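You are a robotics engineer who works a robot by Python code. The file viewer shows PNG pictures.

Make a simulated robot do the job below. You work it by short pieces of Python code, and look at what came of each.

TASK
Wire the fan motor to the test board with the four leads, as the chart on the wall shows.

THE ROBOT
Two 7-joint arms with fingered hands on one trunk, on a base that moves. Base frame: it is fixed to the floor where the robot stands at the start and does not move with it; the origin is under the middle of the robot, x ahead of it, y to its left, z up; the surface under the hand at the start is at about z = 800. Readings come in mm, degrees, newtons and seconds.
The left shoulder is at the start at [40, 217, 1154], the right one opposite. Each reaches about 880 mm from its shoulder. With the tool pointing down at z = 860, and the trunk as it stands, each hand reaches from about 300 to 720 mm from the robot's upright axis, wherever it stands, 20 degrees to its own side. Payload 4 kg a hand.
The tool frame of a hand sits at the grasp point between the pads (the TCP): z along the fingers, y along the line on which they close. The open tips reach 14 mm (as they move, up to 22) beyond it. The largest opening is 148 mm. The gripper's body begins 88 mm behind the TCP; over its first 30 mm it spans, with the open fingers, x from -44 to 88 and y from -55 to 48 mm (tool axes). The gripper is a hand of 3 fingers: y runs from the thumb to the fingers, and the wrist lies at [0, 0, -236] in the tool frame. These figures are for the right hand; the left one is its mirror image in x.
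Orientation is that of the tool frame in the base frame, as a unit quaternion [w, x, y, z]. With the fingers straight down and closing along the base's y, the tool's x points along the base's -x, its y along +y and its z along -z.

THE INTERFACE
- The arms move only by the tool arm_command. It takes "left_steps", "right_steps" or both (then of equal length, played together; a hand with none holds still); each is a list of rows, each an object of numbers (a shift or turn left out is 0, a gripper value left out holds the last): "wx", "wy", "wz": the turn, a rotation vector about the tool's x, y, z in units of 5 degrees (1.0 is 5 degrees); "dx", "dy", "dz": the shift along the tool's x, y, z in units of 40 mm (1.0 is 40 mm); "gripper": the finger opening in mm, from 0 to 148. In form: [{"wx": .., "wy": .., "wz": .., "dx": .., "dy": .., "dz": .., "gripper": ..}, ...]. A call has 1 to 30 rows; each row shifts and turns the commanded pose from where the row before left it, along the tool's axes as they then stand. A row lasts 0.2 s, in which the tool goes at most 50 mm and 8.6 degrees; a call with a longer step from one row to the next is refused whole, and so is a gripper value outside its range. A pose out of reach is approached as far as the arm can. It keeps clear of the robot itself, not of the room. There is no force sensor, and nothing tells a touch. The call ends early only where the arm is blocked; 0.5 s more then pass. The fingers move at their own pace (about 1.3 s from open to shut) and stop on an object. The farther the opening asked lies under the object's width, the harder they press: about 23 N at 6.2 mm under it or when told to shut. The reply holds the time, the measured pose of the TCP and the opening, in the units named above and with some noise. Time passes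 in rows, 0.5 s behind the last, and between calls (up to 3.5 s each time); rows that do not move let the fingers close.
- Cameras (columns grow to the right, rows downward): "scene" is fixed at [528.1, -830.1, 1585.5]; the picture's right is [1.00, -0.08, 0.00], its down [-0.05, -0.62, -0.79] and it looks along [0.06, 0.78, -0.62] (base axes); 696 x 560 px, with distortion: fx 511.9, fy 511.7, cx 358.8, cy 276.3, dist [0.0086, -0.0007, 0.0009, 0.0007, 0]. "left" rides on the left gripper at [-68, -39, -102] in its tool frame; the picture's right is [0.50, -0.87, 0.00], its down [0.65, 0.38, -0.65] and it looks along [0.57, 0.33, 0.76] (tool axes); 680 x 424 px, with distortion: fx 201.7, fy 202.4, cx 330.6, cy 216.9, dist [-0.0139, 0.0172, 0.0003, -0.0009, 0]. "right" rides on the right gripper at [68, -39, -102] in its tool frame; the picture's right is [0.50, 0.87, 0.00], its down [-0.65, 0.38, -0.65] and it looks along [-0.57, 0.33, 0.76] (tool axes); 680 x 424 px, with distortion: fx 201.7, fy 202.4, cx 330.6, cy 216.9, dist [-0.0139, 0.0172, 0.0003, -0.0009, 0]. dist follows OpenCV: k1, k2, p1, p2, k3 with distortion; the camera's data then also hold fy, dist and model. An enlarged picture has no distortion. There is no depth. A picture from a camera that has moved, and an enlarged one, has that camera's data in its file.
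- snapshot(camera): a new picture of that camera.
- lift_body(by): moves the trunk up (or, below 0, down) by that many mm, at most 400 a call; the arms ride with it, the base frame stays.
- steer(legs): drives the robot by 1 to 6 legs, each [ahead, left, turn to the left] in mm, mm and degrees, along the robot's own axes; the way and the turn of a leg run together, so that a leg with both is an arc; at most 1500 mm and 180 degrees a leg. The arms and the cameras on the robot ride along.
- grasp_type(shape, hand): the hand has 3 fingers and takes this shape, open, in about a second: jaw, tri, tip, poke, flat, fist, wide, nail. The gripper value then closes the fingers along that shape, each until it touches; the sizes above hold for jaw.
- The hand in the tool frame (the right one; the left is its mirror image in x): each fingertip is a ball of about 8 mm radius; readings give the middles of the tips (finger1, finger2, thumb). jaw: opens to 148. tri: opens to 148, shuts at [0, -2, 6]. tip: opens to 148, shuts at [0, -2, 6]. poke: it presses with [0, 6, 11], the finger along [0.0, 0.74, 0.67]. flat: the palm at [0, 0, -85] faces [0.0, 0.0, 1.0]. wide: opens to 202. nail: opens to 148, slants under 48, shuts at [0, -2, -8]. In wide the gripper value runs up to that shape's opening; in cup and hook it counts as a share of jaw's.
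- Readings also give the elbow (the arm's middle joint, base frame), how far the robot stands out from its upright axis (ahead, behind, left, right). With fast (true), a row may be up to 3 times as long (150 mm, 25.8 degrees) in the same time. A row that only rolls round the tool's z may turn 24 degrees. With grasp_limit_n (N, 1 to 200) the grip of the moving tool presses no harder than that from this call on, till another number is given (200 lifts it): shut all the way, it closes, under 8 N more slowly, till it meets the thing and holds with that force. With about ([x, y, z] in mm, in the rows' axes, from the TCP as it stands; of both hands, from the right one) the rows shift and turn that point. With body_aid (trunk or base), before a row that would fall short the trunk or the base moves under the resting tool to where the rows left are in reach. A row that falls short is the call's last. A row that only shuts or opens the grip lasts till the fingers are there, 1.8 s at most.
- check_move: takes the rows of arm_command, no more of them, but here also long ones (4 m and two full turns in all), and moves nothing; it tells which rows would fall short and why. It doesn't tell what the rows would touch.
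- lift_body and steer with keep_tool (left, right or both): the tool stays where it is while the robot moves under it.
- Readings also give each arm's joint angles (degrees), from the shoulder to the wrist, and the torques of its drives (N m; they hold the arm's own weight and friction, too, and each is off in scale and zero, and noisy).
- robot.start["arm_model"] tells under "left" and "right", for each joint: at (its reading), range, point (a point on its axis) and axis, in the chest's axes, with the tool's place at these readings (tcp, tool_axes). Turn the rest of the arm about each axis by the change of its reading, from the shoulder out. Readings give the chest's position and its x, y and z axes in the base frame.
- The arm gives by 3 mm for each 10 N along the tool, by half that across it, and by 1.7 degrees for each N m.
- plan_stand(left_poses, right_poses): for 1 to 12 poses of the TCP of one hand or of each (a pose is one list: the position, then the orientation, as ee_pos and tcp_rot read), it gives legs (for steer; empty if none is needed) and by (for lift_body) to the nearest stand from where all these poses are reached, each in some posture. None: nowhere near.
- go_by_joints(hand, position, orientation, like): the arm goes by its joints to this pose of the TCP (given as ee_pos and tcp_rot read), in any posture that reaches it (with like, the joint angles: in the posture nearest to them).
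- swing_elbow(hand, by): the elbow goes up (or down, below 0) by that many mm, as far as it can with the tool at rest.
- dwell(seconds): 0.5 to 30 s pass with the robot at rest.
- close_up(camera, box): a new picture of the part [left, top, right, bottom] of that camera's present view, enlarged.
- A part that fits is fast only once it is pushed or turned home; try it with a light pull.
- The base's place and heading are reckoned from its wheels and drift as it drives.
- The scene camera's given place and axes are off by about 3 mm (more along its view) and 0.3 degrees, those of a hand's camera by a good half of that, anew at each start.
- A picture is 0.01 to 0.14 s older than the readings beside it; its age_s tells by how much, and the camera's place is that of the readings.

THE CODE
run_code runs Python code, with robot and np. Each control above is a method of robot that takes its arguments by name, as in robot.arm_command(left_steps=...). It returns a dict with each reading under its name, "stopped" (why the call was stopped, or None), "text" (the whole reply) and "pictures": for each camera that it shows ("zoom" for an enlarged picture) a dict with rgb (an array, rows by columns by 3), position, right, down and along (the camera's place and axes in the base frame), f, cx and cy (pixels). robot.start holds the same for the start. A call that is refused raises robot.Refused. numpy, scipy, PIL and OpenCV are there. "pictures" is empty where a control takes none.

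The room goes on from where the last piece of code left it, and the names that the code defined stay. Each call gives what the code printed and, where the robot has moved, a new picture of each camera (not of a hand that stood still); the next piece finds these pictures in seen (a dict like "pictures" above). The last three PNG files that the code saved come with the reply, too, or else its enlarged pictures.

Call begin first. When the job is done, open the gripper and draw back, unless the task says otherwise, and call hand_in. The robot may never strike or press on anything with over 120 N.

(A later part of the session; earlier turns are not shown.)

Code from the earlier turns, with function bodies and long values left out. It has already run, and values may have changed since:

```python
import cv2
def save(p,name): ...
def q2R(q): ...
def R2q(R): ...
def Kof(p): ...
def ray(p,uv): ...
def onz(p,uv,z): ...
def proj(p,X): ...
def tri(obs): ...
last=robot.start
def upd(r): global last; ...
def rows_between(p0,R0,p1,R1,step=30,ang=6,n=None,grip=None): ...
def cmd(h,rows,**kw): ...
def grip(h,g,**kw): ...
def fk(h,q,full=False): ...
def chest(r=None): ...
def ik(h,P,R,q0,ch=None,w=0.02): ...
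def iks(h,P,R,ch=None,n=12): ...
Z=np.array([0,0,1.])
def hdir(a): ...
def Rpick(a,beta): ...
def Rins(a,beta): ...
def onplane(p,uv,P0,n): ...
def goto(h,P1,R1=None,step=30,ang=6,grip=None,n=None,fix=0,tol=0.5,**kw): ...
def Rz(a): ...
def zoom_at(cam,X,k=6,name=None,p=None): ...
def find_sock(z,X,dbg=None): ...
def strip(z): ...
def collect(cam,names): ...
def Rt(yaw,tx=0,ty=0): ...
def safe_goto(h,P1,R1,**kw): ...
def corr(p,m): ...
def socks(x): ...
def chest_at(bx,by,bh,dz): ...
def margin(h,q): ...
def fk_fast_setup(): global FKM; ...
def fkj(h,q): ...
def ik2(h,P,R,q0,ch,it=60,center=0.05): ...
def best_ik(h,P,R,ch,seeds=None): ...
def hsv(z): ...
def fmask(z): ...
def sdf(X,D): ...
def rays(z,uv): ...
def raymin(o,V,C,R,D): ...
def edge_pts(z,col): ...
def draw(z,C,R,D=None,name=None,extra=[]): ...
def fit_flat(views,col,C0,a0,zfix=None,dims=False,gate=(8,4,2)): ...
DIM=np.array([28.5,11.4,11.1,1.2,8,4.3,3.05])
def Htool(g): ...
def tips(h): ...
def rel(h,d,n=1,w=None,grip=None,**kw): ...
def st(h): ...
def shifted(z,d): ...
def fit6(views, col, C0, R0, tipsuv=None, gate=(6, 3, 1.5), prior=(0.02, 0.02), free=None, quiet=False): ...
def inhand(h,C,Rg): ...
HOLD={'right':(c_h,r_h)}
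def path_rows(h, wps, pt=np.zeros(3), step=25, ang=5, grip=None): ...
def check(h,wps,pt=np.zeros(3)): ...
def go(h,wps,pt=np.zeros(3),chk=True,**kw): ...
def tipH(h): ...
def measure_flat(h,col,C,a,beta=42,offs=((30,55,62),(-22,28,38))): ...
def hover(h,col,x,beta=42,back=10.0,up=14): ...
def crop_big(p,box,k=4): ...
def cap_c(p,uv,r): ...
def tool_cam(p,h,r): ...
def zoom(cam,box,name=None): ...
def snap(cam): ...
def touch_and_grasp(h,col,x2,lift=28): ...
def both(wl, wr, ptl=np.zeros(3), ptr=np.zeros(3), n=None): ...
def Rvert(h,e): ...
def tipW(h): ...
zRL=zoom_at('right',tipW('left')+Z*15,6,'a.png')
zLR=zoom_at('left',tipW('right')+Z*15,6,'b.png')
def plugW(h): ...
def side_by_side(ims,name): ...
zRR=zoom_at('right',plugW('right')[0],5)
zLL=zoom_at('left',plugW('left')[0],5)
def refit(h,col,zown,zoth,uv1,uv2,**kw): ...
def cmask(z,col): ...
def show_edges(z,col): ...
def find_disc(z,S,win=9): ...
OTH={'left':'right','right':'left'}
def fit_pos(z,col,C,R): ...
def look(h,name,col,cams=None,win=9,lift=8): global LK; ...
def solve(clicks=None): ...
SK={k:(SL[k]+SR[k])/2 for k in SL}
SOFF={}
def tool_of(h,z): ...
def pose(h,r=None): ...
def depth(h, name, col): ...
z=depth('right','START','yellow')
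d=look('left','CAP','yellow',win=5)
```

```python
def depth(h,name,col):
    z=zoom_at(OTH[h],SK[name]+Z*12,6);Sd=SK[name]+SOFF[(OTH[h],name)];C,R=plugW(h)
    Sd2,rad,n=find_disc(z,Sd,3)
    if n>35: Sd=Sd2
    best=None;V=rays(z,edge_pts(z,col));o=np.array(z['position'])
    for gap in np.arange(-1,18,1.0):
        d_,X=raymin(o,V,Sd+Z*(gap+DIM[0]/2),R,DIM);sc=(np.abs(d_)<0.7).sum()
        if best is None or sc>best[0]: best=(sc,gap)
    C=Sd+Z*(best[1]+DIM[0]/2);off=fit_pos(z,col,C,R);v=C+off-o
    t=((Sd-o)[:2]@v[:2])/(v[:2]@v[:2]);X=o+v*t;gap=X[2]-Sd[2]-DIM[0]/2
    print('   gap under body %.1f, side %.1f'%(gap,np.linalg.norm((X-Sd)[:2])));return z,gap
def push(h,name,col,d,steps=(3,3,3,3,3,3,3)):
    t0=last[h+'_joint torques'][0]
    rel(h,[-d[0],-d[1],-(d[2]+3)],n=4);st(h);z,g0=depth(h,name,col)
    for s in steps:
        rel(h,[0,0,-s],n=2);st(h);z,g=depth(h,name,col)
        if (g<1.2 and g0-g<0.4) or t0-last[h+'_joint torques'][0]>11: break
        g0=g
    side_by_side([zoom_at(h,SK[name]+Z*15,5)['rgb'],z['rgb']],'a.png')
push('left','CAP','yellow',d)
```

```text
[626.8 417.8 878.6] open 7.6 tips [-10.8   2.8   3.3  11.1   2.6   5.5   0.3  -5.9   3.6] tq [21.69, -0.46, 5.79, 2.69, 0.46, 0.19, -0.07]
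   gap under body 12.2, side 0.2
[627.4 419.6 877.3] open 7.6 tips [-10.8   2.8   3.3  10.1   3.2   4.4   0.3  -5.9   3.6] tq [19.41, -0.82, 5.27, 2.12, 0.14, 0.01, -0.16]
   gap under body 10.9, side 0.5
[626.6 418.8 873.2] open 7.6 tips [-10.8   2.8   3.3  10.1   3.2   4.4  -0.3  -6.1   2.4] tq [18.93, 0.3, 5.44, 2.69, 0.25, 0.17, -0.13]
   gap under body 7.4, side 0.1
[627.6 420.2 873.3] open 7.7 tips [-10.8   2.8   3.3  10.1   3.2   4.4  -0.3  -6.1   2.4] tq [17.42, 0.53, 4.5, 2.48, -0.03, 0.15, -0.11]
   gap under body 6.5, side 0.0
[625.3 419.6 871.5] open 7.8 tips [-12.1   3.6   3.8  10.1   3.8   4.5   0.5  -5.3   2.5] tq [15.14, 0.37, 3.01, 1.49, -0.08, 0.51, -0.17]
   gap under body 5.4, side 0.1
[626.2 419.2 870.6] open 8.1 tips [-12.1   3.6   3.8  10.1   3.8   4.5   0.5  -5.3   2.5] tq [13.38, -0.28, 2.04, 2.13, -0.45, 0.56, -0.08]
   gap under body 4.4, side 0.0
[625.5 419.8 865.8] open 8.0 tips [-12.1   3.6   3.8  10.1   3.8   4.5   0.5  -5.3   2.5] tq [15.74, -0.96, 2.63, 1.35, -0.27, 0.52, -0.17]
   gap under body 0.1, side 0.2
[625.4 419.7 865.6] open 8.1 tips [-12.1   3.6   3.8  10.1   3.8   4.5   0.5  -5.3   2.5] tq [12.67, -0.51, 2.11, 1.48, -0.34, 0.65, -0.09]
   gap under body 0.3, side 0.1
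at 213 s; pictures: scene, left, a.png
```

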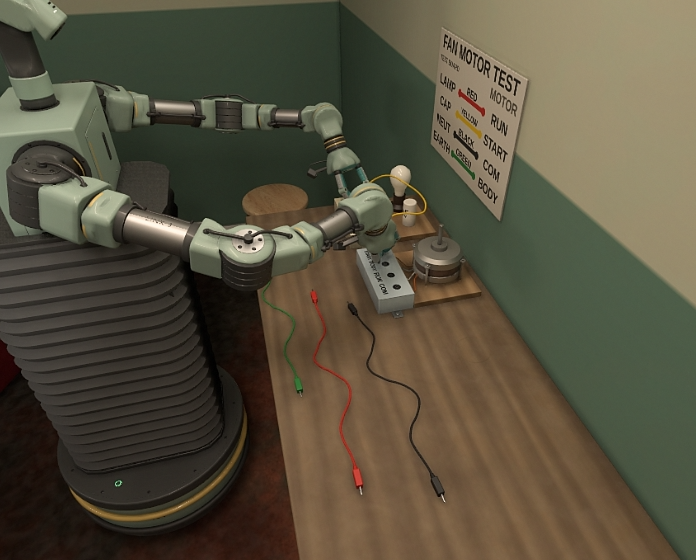

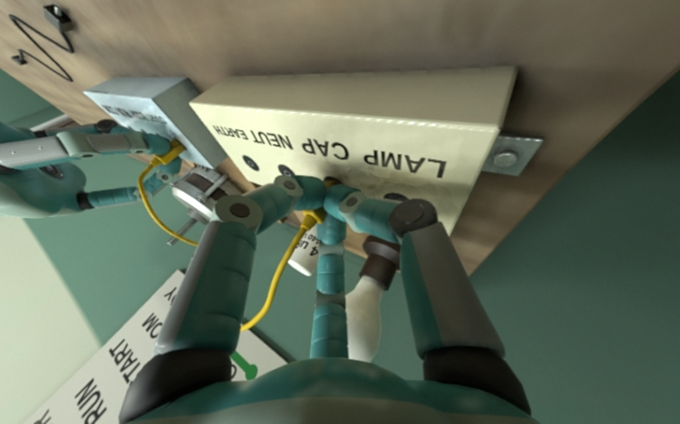

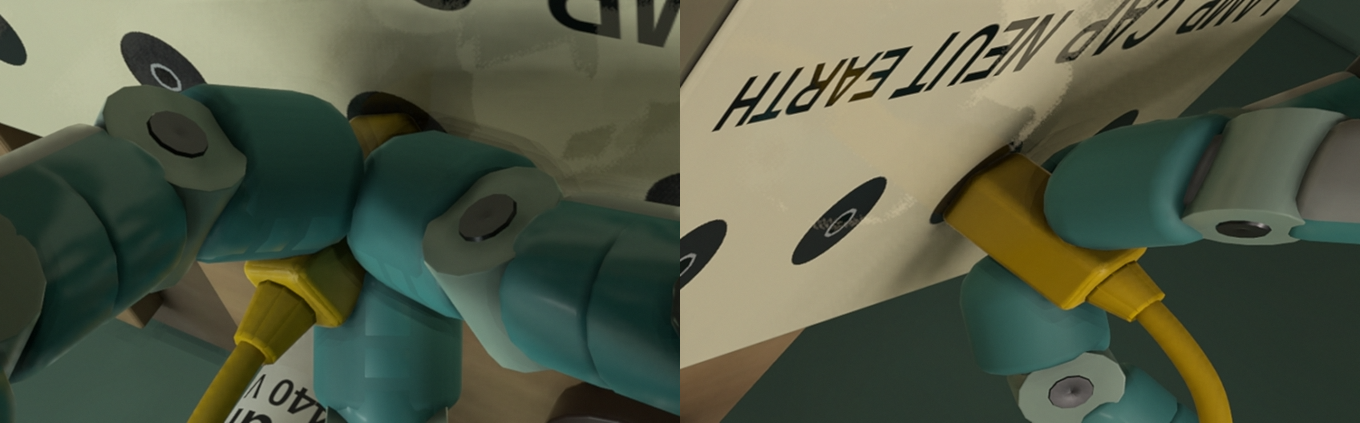

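```python
rel('left',[0,0,9],n=3);st('left');depth('left','CAP','yellow')
rel('left',[0,0,2.5],n=2);st('left');depth('left','CAP','yellow')
rel('left',[0,0,-2],n=2);st('left')
rel('right',[0,0,4.5],n=2);st('right');depth('right','START','yellow')
rel('right',[0,0,-2],n=2);st('right')
for h in('left','right'):
    grip(h,20);st(h)
side_by_side([zoom_at('left',SK['START']+Z*15,5)['rgb'],zoom_at('right',SK['CAP']+Z*15,5)['rgb']],'a.png')
```

```text
[625.4 419.6 866.3] open 8.0 tips [-12.1   3.6   3.8  10.1   3.8   4.5   0.5  -5.3   2.5] tq [19.59, -1.56, 4.93, 3.17, 0.45, 0.38, -0.08]
   gap under body 0.3, side 0.0
[626.8 419.6 867.7] open 7.9 tips [-12.1   3.6   3.8  11.3   4.4   4.4   0.5  -5.3   2.5] tq [23.11, -1.46, 6.39, 3.26, 0.88, 0.15, -0.17]
   gap under body 0.4, side 0.1
[626.9 419.7 867.5] open 8.0 tips [-12.1   3.6   3.8  11.3   4.4   4.4   0.5  -5.3   2.5] tq [20.5, 0.03, 5.9, 3.33, 0.45, 0.2, -0.14]
[666.  184.8 865.2] open 9.5 tips [ 10.5   4.5   3.9 -10.8   5.1   3.6  -1.   -4.6   3. ] tq [23.27, -0.35, 6.43, 1.46, 0.35, -0.42, 0.19]
   gap under body 0.3, side 0.4
[666.3 185.  865.4] open 9.5 tips [ 10.5   4.5   3.9 -10.8   5.1   3.6   0.8  -4.7   3.1] tq [23.08, -0.07, 7.06, 1.58, 0.42, -0.76, 0.08]
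[626.4 419.3 867.2] open 18.7 tips [-14.9   7.5   4.8  15.2   8.2   6.3  -0.6 -14.9   5.1] tq [21.71, 0.76, 5.94, 2.58, 0.15, 0.14, -0.12]
[665.6 185.  865.1] open 20.1 tips [ 14.7   8.6   5.  -14.3   8.2   5.6  -1.2 -15.1   5. ] tq [21.48, 1.0, 5.6, 1.38, 0.23, -0.12, 0.16]
at 219 s; pictures: scene, right, left, a.png
```

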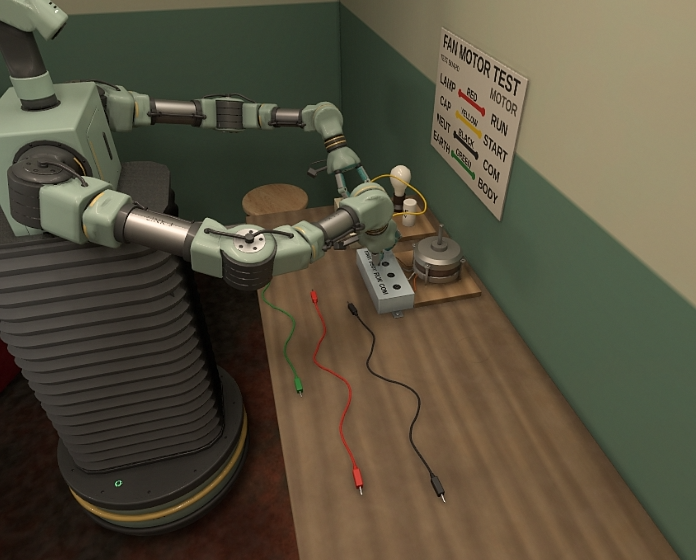

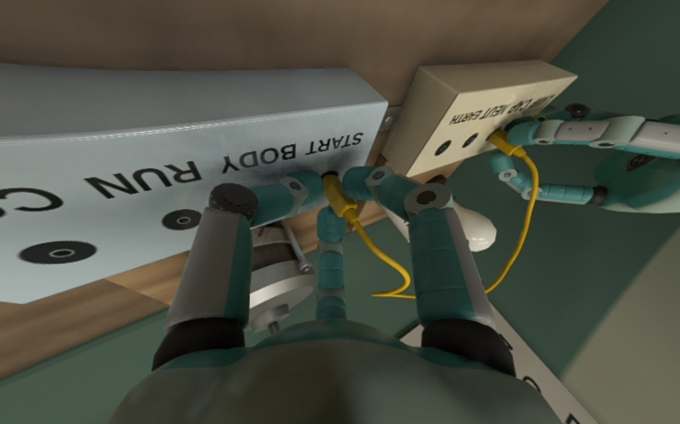

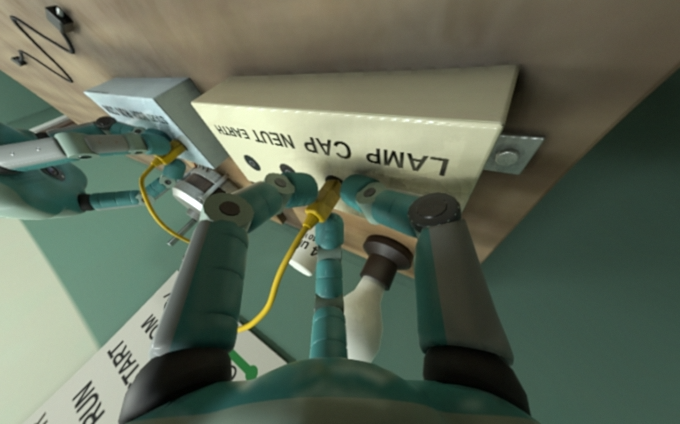

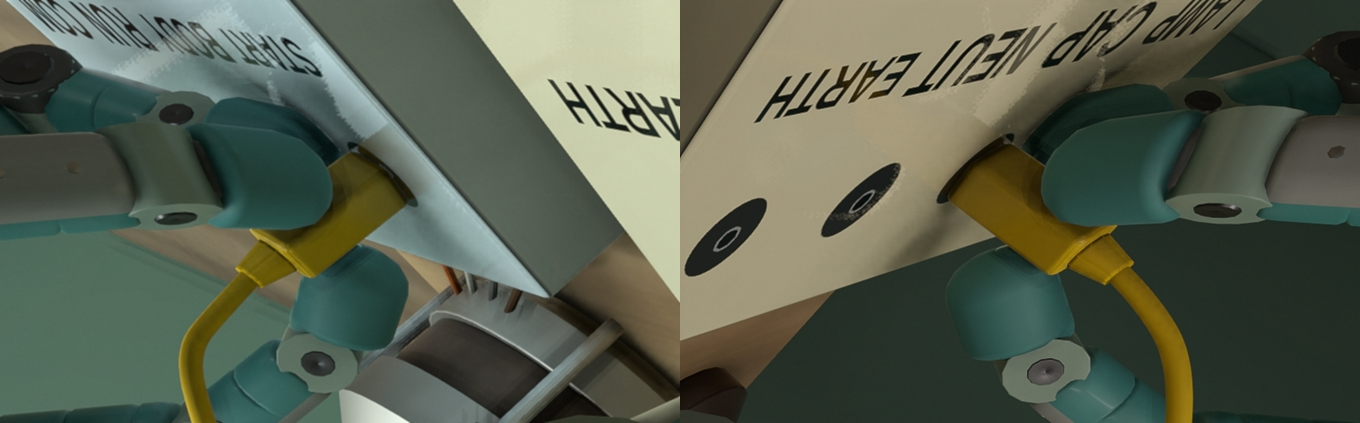

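```python
def retreat(h,dist=90):
    P,R=pose(h);e=R[:,2].copy();e[2]=0;e/=np.linalg.norm(e)
    rel(h,-e*5+Z*4,n=2);grip(h,26)
    rel(h,-e*15+Z*10,n=3);rel(h,-R[:,2]*dist,n=6);st(h)
retreat('left');retreat('right')
zs=zoom('scene',[300,130,500,330],'a.png')
```

```text
[587.6 481.6 953.5] open 25.3 tips [-18.3   9.7   5.4  17.8  10.1   5.8   0.7 -20.7   6. ] tq [20.4, 0.03, 7.1, 2.29, 0.25, -0.07, -0.1]
[645.  117.7 954.1] open 25.4 tips [ 17.7   9.9   5.6 -17.7   9.9   5.7   0.2 -22.4   5.9] tq [20.64, 0.58, 6.37, 0.28, 0.48, -0.13, 0.14]
at 229 s; pictures: scene, right, left, a.png
```

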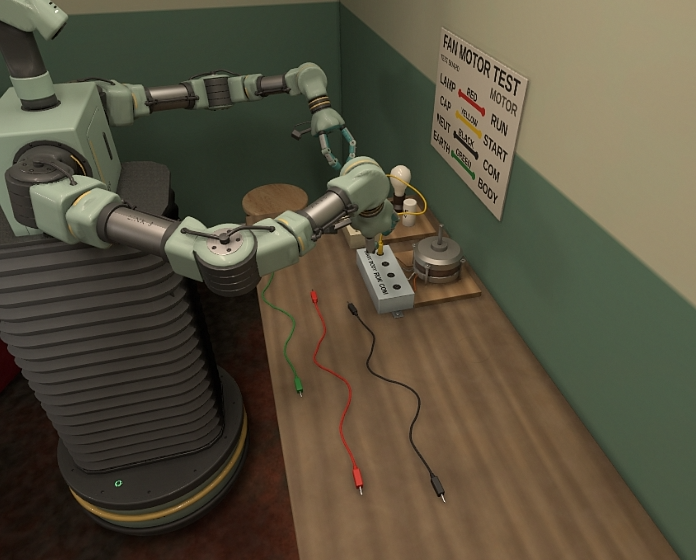

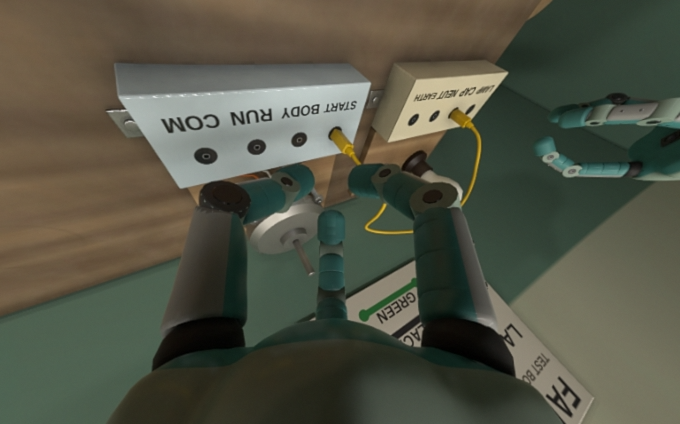

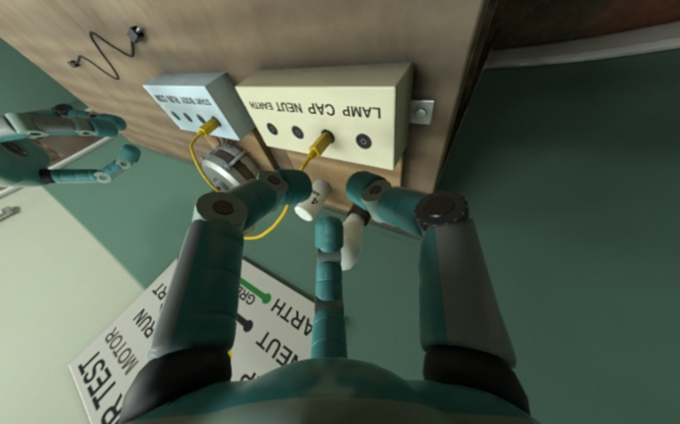

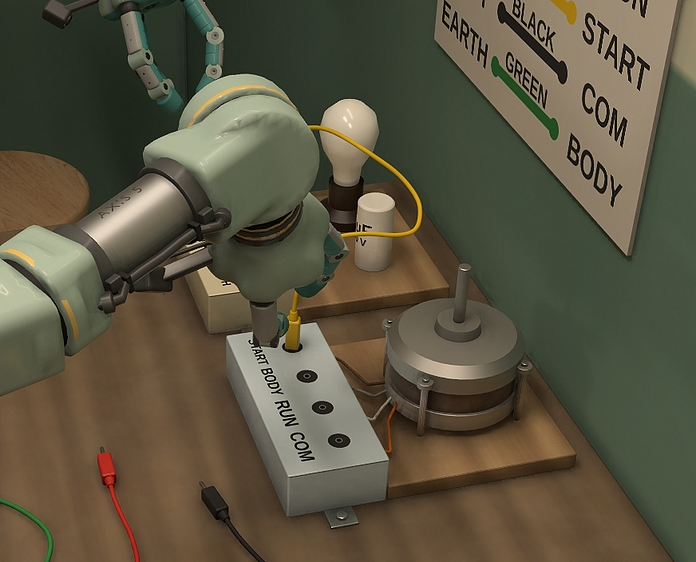

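```python
zc2=zoom('scene',[230,230,480,520],'a.png')
seedR=[88,13,-122,68,-150,116,102];seedL=[88,2,-123,64,-141,133,112]
def evalpick(h,C,a,ch):
    Rp=Rpick(a,42);ms=[]
    for up,back in((0,8),(60,55)):
        q,err,pts=ik2(h,np.array(C,float)-hdir(a)*back+Z*up-Rp@Htool(24),Rp,seedR if h=='right' else seedL,ch)
        ms.append(margin(h,q).min() if err<2 else -1)
    return min(ms)
for nm,h,C_,a_ in [('g2','right',[465,-175,806],-82),('g1','left',[367,287,806],100),('r2','right',[566,-378,806],-84),('r1','left',[499,89,806],100),('k2','right',[693,-402,806],-77),('k1','left',[585,35,806],108)]:
    print(nm)
    for back in (0,80):
        for hd in (0,10):
            print('  back',back,'hd',hd,[(by,int(evalpick(h,C_,a_,chest_at(10-by*0.175-back,by,hd,0)))) for by in (-300,-200,-100,0,100,200)])
```

```text
g2
  back 0 hd 0 [(-300, -1), (-200, -1), (-100, 7), (0, 19), (100, 15), (200, 12)]
  back 0 hd 10 [(-300, -1), (-200, 2), (-100, 18), (0, 19), (100, 14), (200, 9)]
  back 80 hd 0 [(-300, -1), (-200, -1), (-100, 4), (0, 19), (100, 17), (200, 16)]
  back 80 hd 10 [(-300, -1), (-200, -1), (-100, 17), (0, 18), (100, 16), (200, 14)]
g1
  back 0 hd 0 [(-300, -1), (-200, 4), (-100, 13), (0, 20), (100, 24), (200, 9)]
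  back 0 hd 10 [(-300, 3), (-200, 9), (-100, 14), (0, 20), (100, 13), (200, -1)]
  back 80 hd 0 [(-300, 5), (-200, 10), (-100, 15), (0, 19), (100, 22), (200, 5)]
  back 80 hd 10 [(-300, 10), (-200, 13), (-100, 16), (0, 19), (100, 9), (200, -1)]
r2
  back 0 hd 0 [(-300, 5), (-200, 19), (-100, 17), (0, 16), (100, 15), (200, 16)]
  back 0 hd 10 [(-300, 17), (-200, 19), (-100, 16), (0, 14), (100, 11), (200, 11)]
  back 80 hd 0 [(-300, -1), (-200, 13), (-100, 20), (0, 19), (100, 20), (200, -1)]
  back 80 hd 10 [(-300, 13), (-200, 19), (-100, 18), (0, 17), (100, 18), (200, 19)]
r1
  back 0 hd 0 [(-300, 16), (-200, 19), (-100, 21), (0, 3), (100, -1), (200, -1)]
  back 0 hd 10 [(-300, 17), (-200, 19), (-100, 8), (0, -1), (100, -1), (200, -1)]
  back 80 hd 0 [(-300, 18), (-200, 20), (-100, 14), (0, -1), (100, -1), (200, -1)]
  back 80 hd 10 [(-300, 19), (-200, 16), (-100, -1), (0, -1), (100, -1), (200, -1)]
k2
  back 0 hd 0 [(-300, -1), (-200, 16), (-100, 20), (0, 21), (100, -1), (200, -1)]
  back 0 hd 10 [(-300, 17), (-200, 19), (-100, 18), (0, 18), (100, 19), (200, -1)]
  back 80 hd 0 [(-300, -1), (-200, -1), (-100, -1), (0, -1), (100, -1), (200, -1)]
  back 80 hd 10 [(-300, -1), (-200, -1), (-100, -1), (0, -1), (100, -1), (200, -1)]
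k1
  back 0 hd 0 [(-300, 19), (-200, 19), (-100, -1), (0, -1), (100, -1), (200, -1)]
  back 0 hd 10 [(-300, 20), (-200, -1), (-100, -1), (0, -1), (100, -1), (200, -1)]
  back 80 hd 0 [(-300, -1), (-200, -1), (-100, -1), (0, -1), (100, -1), (200, -1)]
  back 80 hd 10 [(-300, -1), (-200, -1), (-100, -1), (0, -1), (100, -1), (200, -1)]
at 229 s; pictures: a.png
```

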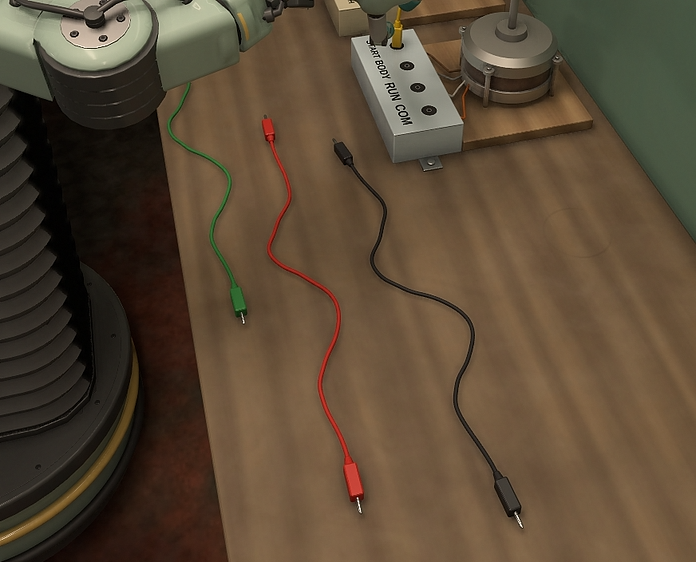

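```python
def drive(x,y,hd,**kw):
    x0,y0,h0=last['robot x, y, heading'];d=Rz(-(h0+hd)/2)@np.array([x-x0,y-y0,0])
    r=upd(robot.steer(legs=[[float(d[0]),float(d[1]),float(hd-h0)]],**kw));print('base',r['robot x, y, heading'],r['chest position'])
both(([470,500,1000],Rins(-70,25)),([540,20,1000],Rins(95,25)))
drive(-50,20,3)
Rp=Rpick(-82,42)
go('right',[([480,-130,920],Rp)],Htool(24),grip=24)
x,vs=measure_flat('right','green',np.array([466,-175,805.]),-82)
```

```text
left [ 470.1  499.2 1000. ] err [ 0.1 -0.8  0. ] [  86.    48.5  -71.6   92.6 -109.6  102.4  113. ]
right [ 539.8   18.5 1002. ] err [-0.2 -1.5  2. ] [  89.5   55.3  -77.1   89.4 -104.   104.1   97.7]
base [-53.0, 21.2, 2.5] [-46.7, 21.9, 1152.9]
right pt at [ 480.6 -131.6  918. ] err [ 0.6 -1.6 -2. ] ang 0.42 q [ 103.2    5.7 -123.1   85.9 -139.6  133.1  109.8]
right pt at [ 488.4 -115.6  867.2] err [0.4 0.7 0.2] ang 0.38 q [  96.4    2.6 -123.5   79.4 -141.6  129.9  112. ]
right pt at [ 440.5 -149.1  845.4] err [0.2 1.2 2.4] ang 0.56 q [  95.     9.1 -123.7   95.  -144.7  130.7  122.3]
fit [465.83, -173.62, 807.94, -77.36, 28.5, 11.4, 11.1, 1.2, 8.0, 4.3, 3.05] n [164, 119] rms 0.75
at 242 s; pictures: scene, right, left, a.png, b.png
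```

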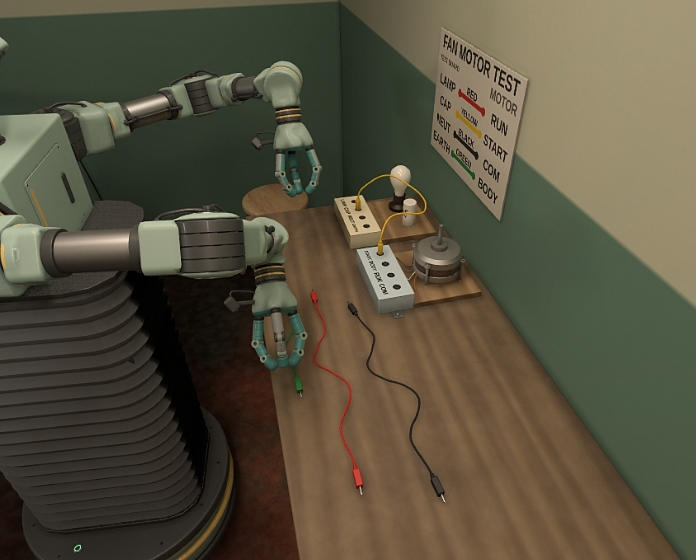

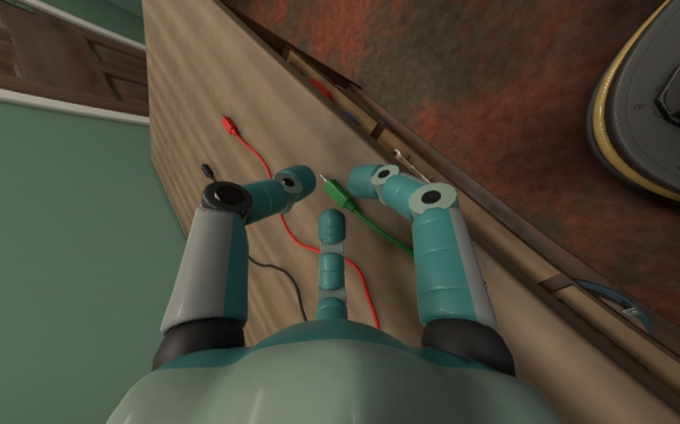

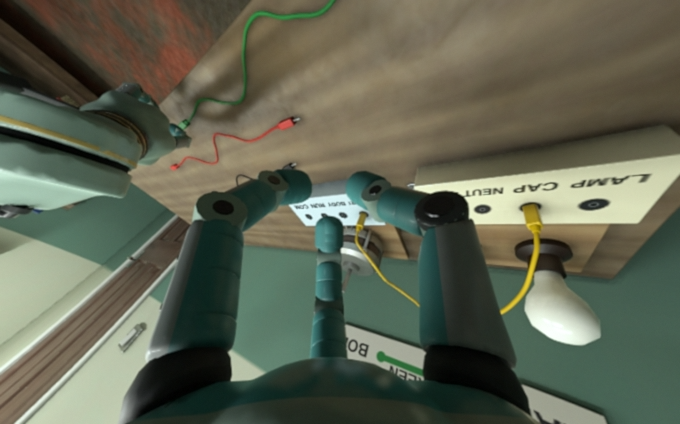

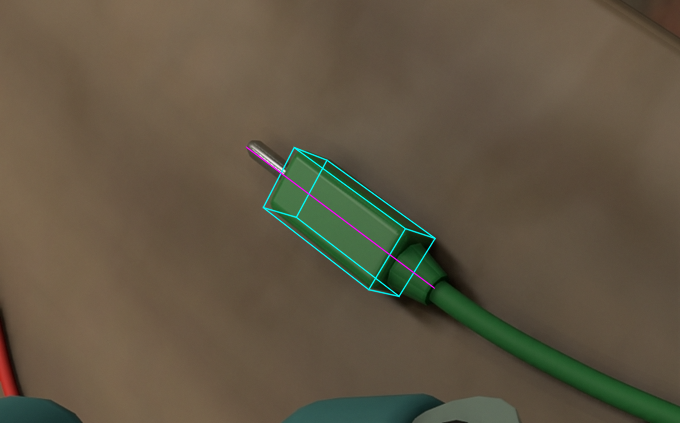

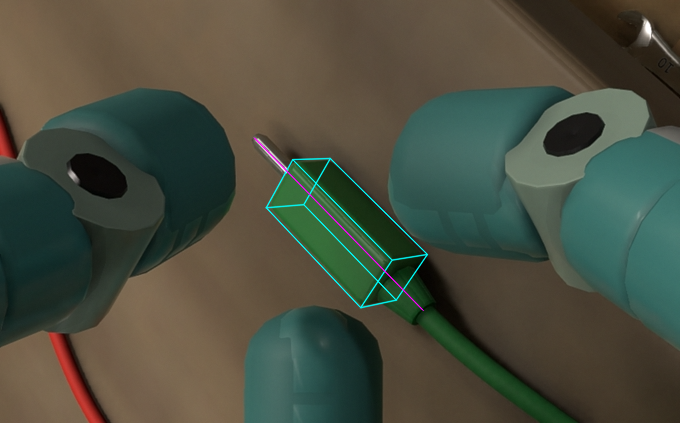

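```python
def touch_and_grasp(h,col,x2,lift=30):
    C=x2[:3];t0=last[h+'_joint torques'][0];lever=np.linalg.norm((C-last['chest position'])[:2]@chest()[1][:2,:1])/1000-0.035
    hgt=tips(h)[:2,2].mean()-C[2]
    rel(h,[0,0,-(hgt-4)],n=3);st(h);tot=0;t0=(t0+last[h+'_joint torques'][0])/2
    for i in range(6):
        F=(t0-last[h+'_joint torques'][0])/lever
        if F>10.5: break
        s=2.5 if F<6 else 1.5
        rel(h,[0,0,-s]);tot+=s;st(h)
    print('pressed',tot,'F %.1f'%F,'tips',tips(h)[:2].round(1).tolist())
    z=zoom_at(h,C,5)
    grip(h,0,grasp_limit_n=20);st(h)
    upd(robot.dwell(seconds=0.5))
    rel(h,[0,0,lift],n=6);st(h)
    P,R=pose(h);z2=zoom_at(h,P+R@[0,5,10],5);side_by_side([z['rgb'],z2['rgb']],'b.png');return z2
x=fit_flat(vs,'green',x[:3],x[3],zfix=805.7)
x2=hover('right','green',x,back=8.0)
zR=touch_and_grasp('right','green',x2)
```

```text
fit [467.13, -174.7, 805.7, -77.02, 28.5, 11.4, 11.1, 1.2, 8.0, 4.3, 3.05] n [172, 118] rms 0.84
right pt at [ 465.8 -168.   818.3] err [ 0.5 -1.1 -1.4] ang 0.22 q [  92.4   10.5 -125.9   91.6 -147.6  124.8  119.2]
fit [466.66, -174.8, 805.7, -79.36, 28.5, 11.4, 11.1, 1.2, 8.0, 4.3, 3.05] n [134] rms 0.67
offset along, across -1.5 -0.5 height 12.5
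fit [466.43, -175.06, 805.7, -78.63, 28.5, 11.4, 11.1, 1.2, 8.0, 4.3, 3.05] n [137] rms 0.60
offset along, across -0.3 0.1 height 12.1
[ 464.4 -168.6  821. ] open 24.2 tips [ 16.7   9.2   6.3 -16.5  10.3   6.2  -0.2 -19.9   6.5] tq [19.3, -0.82, 5.0, -1.36, -0.02, 0.2, 0.14]
[ 463.1 -169.9  820.7] open 24.2 tips [ 16.7   9.2   6.3 -16.5  10.3   6.2  -0.2 -19.9   6.5] tq [19.1, -1.29, 4.41, -1.17, -0.01, 0.08, 0.08]
[ 464.7 -168.4  818.9] open 24.1 tips [ 17.4   8.9   5.9 -17.    8.9   6.6  -0.2 -19.9   6.5] tq [17.78, -0.66, 4.82, -0.89, 0.02, -0.05, 0.18]
[ 463.5 -168.3  818.5] open 24.1 tips [ 18.    7.3   4.7 -16.1   8.1   5.2  -0.2 -19.9   6.5] tq [17.01, -0.23, 3.84, -1.02, 0.0, -0.5, 0.08]
[ 463.2 -168.1  818.2] open 23.4 tips [ 16.6   7.3   5.3 -17.    6.8   5.5  -0.2 -19.9   6.5] tq [13.69, -1.4, 3.87, -0.83, 0.24, -1.18, 0.13]
pressed 10.0 F 12.4 tips [[448.0, -170.7, 807.0], [480.9, -163.7, 807.2]]
[ 466.6 -167.2  813.7] open 8.6 tips [ 11.6   2.5   5.  -11.6   2.4   3.7  -0.2  -8.    3.9] tq [17.0, -1.42, 4.52, -0.55, 0.24, -0.23, 0.08]
[ 464.8 -170.3  840.4] open 8.4 tips [ 11.    2.9   5.  -11.    2.8   4.2  -0.4  -5.3   2.6] tq [20.89, -0.54, 5.42, -0.83, 0.02, 0.25, 0.05]
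at 252 s; pictures: scene, right, a.png, b.png
```

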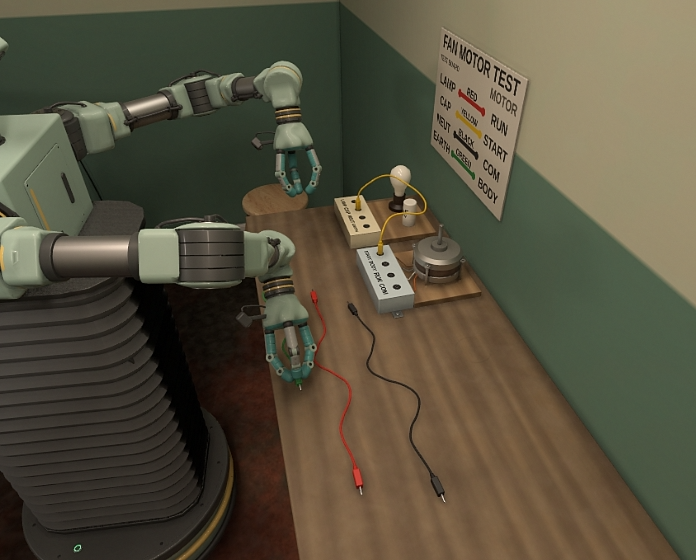

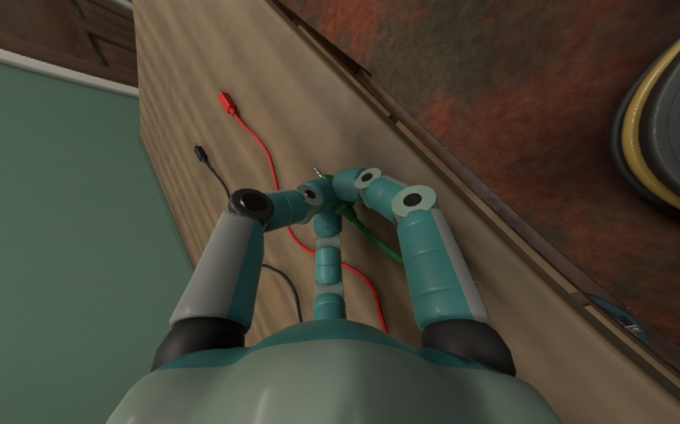

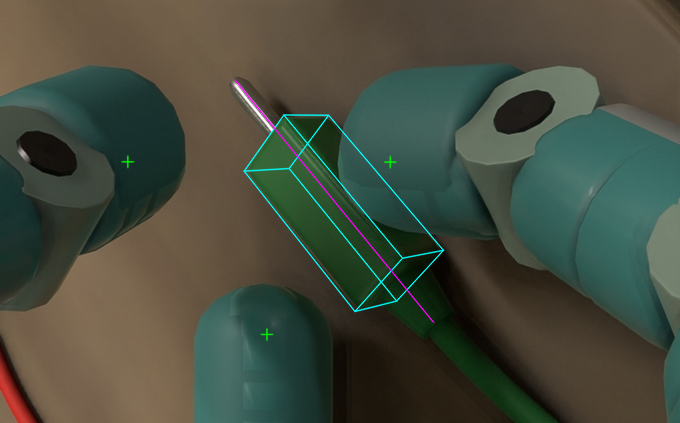

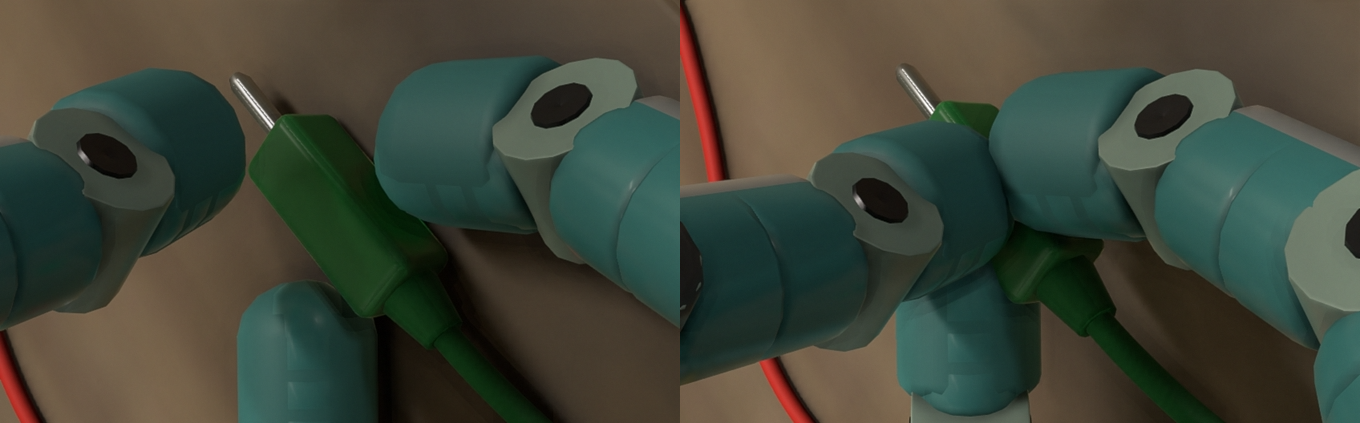

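```python
hh=hsv(zR);print([hh[v,u].tolist() for u,v in [(290,115),(345,265),(400,250),(410,310),(440,350),(450,290),(350,330)]])
H0={'right':(np.array([0.5,3.5,10.5]),HOLD['right'][1].copy()),'left':(np.array([-0.5,3,10.8]),HOLD['left'][1].copy())}
HOLD['right']=H0['right']
P,R=pose('right')
go('right',[([468,-175,870],R),([462,-105,880],Rins(100,38.5))],tipH('right'));st('right')
Rp=Rpick(100,42)
go('left',[([385,260,930],Rp)],Htool(24),grip=24)
x,vs=measure_flat('left','green',np.array([367,287,806.]),100)
```

```text
[[55, 139, 55], [60, 137, 41], [49, 177, 23], [63, 184, 36], [63, 191, 40], [17, 90, 65], [64, 94, 38]]
right pt at [ 462.9 -102.8  880.5] err [0.9 2.2 0.5] ang 0.12 q [ 71.2  46.7 -69.   91.4 -97.5  90.1  95.3]
[ 466.2 -114.5  916.2] open 7.0 tips [ 10.1   3.7   4.9 -10.6   3.6   5.2   0.2  -5.3   4.2] tq [18.25, 2.45, 7.71, 0.78, 0.57, -0.17, 0.1]
left pt at [384.4 260.4 931. ] err [-0.6  0.4  1. ] ang 0.18 q [ 104.9   15.2 -120.6  101.4 -136.8  140.9  123.1]
left pt at [406.8 237.2 867.7] err [ 0.7 -0.8 -0.3] ang 0.55 q [  96.5    9.6 -122.1   90.4 -139.   137.   123.7]
left pt at [349.9 254.7 843.9] err [-0.3 -0.9 -0.1] ang 0.06 q [  93.9   14.5 -121.9  104.3 -139.7  135.9  135.9]
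fit [369.46, 287.01, 806.24, 101.06, 28.5, 11.4, 11.1, 1.2, 8.0, 4.3, 3.05] n [123, 127] rms 0.45
at 264 s; pictures: scene, right, left, a.png, b.png
```

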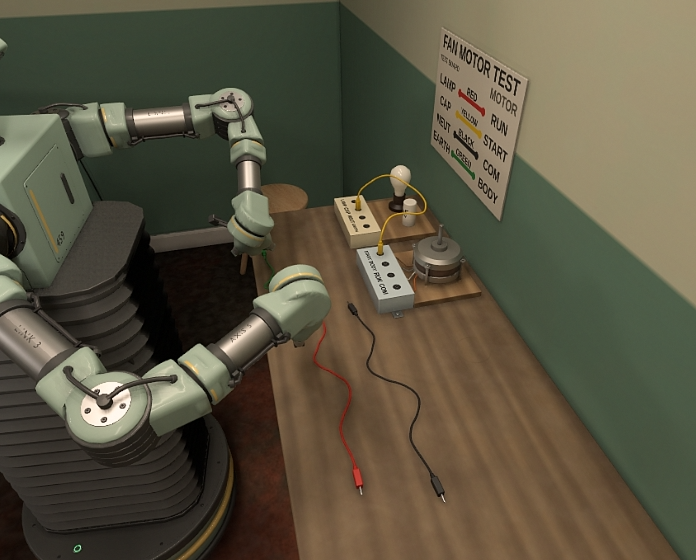

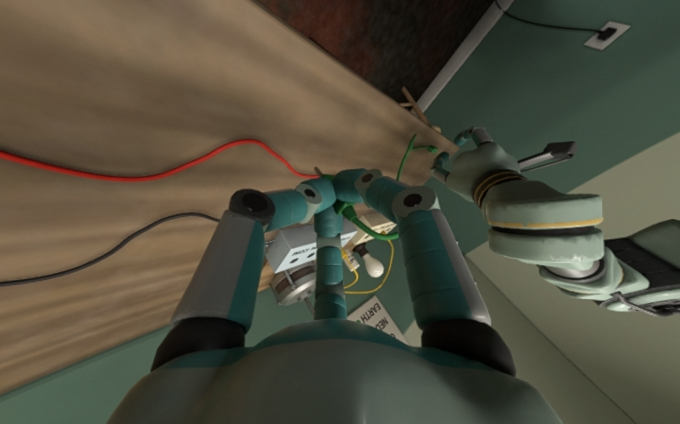

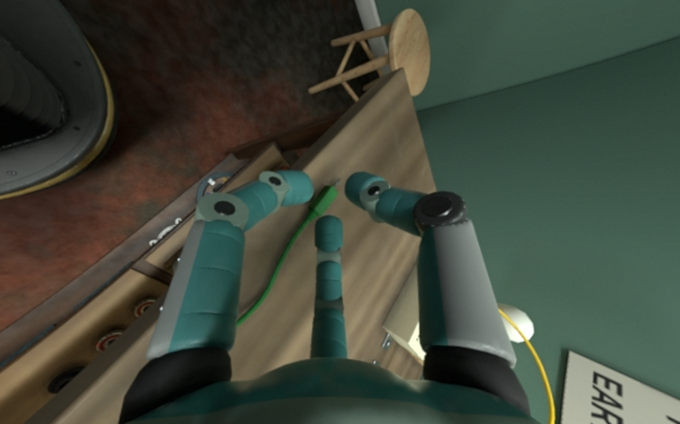

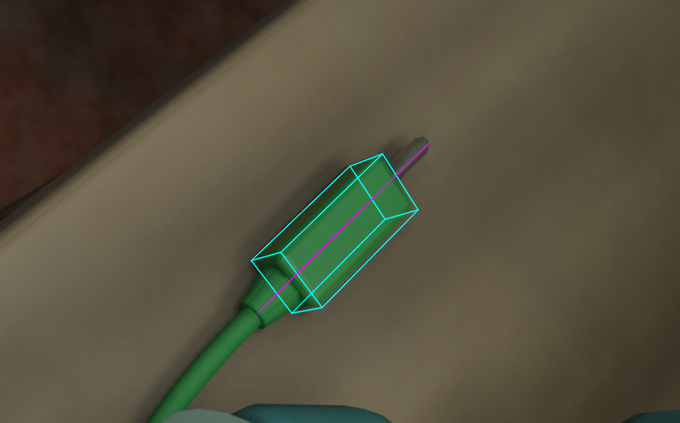

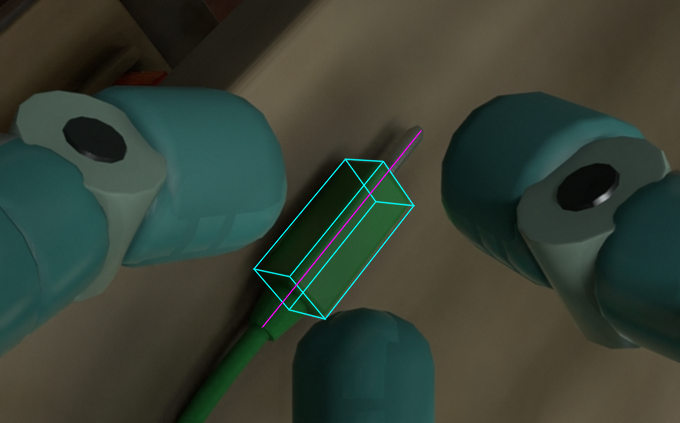

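```python
def cmask(z,col):
    h,s,v=hsv(z).transpose(2,0,1)
    if col=='yellow': m=(h>=17)&(h<=44)&(s>160)&(v>20)
    if col=='red': m=((h<=8)|(h>=172))&(s>145)&(v>20)
    if col=='green': m=(h>=36)&(h<=73)&(s>95)&(v>10)
    if col=='black': m=(s<75)&(v<90)
    return cv2.morphologyEx(m.astype(np.uint8),cv2.MORPH_OPEN,np.ones((3,3),np.uint8))
x=fit_flat(vs,'green',x[:3],x[3],zfix=806)
x2=hover('left','green',x,back=8.0)
zL=touch_and_grasp('left','green',x2)
```

```text
fit [369.21, 287.0, 806.0, 101.84, 28.5, 11.4, 11.1, 1.2, 8.0, 4.3, 3.05] n [121, 127] rms 0.23
left pt at [369.2 278.1 818.1] err [-1.7 -1.  -1.9] ang 0.26 q [  91.3   16.3 -123.8   98.5 -141.2  132.3  133.9]
fit [369.01, 285.77, 806.0, 102.35, 28.5, 11.4, 11.1, 1.2, 8.0, 4.3, 3.05] n [124] rms 0.22
offset along, across -0.5 -1.5 height 12.1
fit [370.06, 286.13, 806.0, 102.42, 28.5, 11.4, 11.1, 1.2, 8.0, 4.3, 3.05] n [122] rms 0.28
offset along, across 0.4 -0.7 height 12.8
[370.2 280.5 820.2] open 24.2 tips [-17.4   9.7   6.   16.7  10.    6.   -0.3 -19.8   6.7] tq [18.67, -0.95, 5.69, 0.4, 0.01, 0.56, -0.08]
[370.3 278.  819.3] open 23.8 tips [-17.7   9.    5.8  17.    8.8   5.7  -0.3 -19.8   6.7] tq [17.69, -1.02, 5.55, 0.39, 0.03, 0.27, -0.19]
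[370.8 278.7 819.1] open 24.3 tips [-17.    8.2   6.   17.2   7.4   5.6  -0.3 -19.8   6.7] tq [16.64, 0.33, 4.63, 0.16, -0.04, -0.08, -0.16]
[370.3 278.5 818.8] open 24.3 tips [-17.    8.2   6.   16.9   8.2   4.6  -0.3 -19.8   6.7] tq [14.12, -0.72, 4.47, 0.23, 0.09, -0.57, -0.19]
pressed 7.5 F 11.3 tips [[353.4, 275.0, 808.5], [386.8, 280.9, 809.6]]
[370.6 280.6 814.3] open 7.6 tips [-11.2   2.9   4.8  11.1   3.2   5.6  -0.3  -6.8   3.9] tq [17.2, -1.32, 5.01, 0.4, 0.05, -0.14, -0.2]
[370.7 280.9 845.3] open 6.6 tips [-10.8   4.2   5.1  11.7   4.3   5.    0.6  -3.7   2.5] tq [19.54, -0.2, 5.48, 0.69, 0.13, 0.68, -0.18]
at 275 s; pictures: scene, left, a.png, b.png
```

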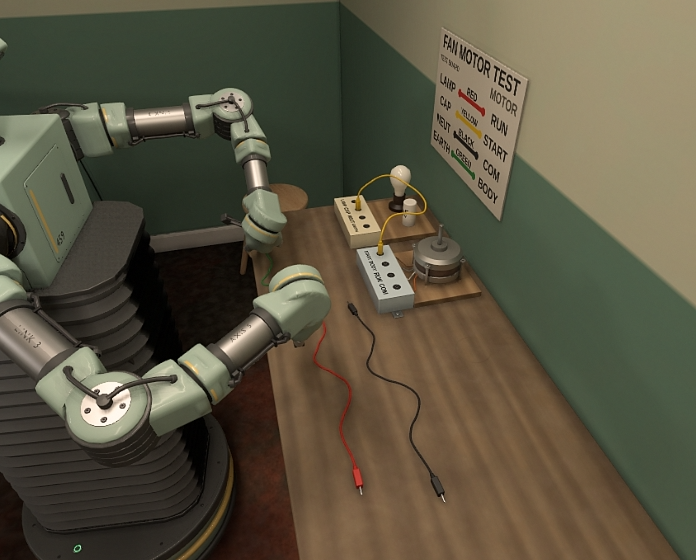

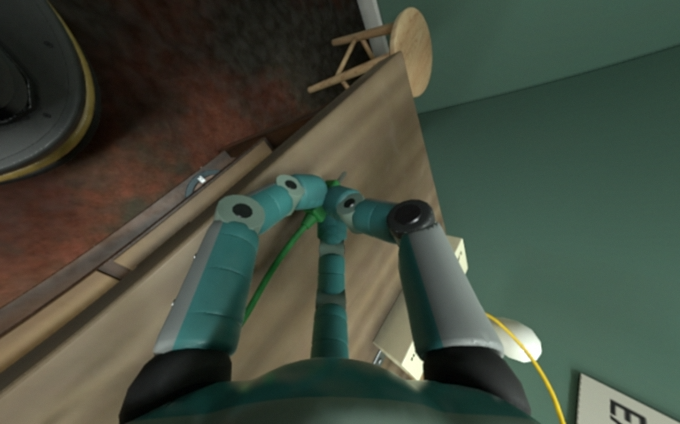

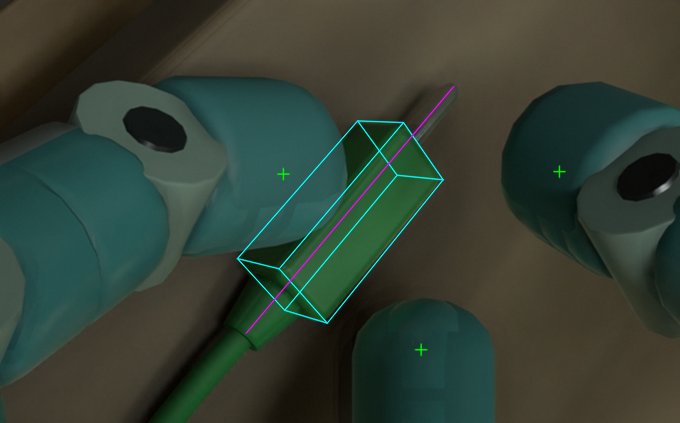

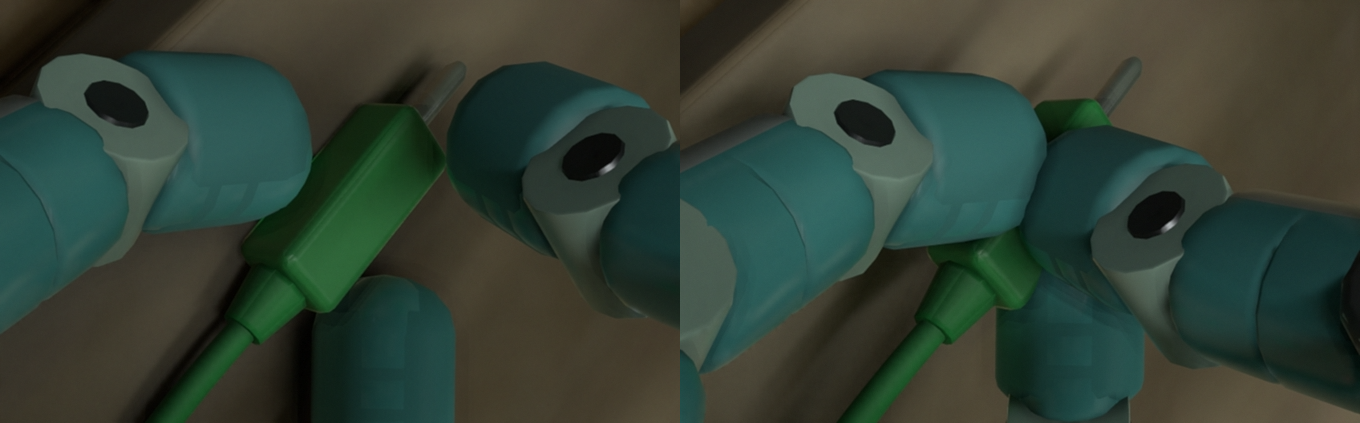

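```python
HOLD['left']=H0['left']
P,R=pose('left')
go('left',[([375,290,875],R),([400,280,900],Rins(-78,38.5))],tipH('left'));st('left')
both(([460,220,960],Rins(-75,38.5)),([470,-140,960],Rins(85,38.5)),tipH('left'),tipH('right'))
drive(-26,200,10)
both(([590,365,905],Rvert('left',-50)),([625,115,905],Rvert('right',72)),tipH('left'),tipH('right'))
def views4():
    global zRR,zLL,zLR,zRL
    upd(robot.dwell(seconds=0.5))
    zRL=zoom_at('right',plugW('left')[0],6);zLR=zoom_at('left',plugW('right')[0],6)
    zRR=zoom_at('right',plugW('right')[0],5);zLL=zoom_at('left',plugW('left')[0],5)
    side_by_side([zRR['rgb'],zLR['rgb']],'a.png');side_by_side([zLL['rgb'],zRL['rgb']],'b.png')
views4()
```

```text
left pt at [400.4 277.3 900.1] err [ 0.4 -2.7  0.1] ang 0.39 q [ 69.2  67.5 -68.5 108.3 -92.2  77.9 111.6]
[399.  288.9 935.3] open 5.2 tips [-10.8   4.2   5.1  11.7   4.3   5.    0.2  -3.5   3.5] tq [12.56, 3.74, 7.17, 1.47, 0.37, -0.13, -0.03]
left [462.1 221.6 958.6] err [ 2.1  1.6 -1.4] [ 78.9  55.1 -68.2 101.2 -97.5  84.3 121.8]
right [ 471.7 -141.5  960.2] err [ 1.7 -1.5  0.2] [ 75.3  53.9 -62.3  98.6 -99.3  91.7 112.6]
base [-22.4, 201.1, 9.9] [-20.3, 204.1, 1152.3]
left [592.2 366.  904.8] err [ 2.2  1.  -0.2] [  78.4   31.4  -73.4   86.  -118.2   75.6  150.6]
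right [625.7 117.7 906. ] err [0.7 2.7 1. ] [  74.3   44.4  -65.6   83.8 -112.6   83.7  127.7]
at 288 s; pictures: scene, right, left, a.png, b.png
```

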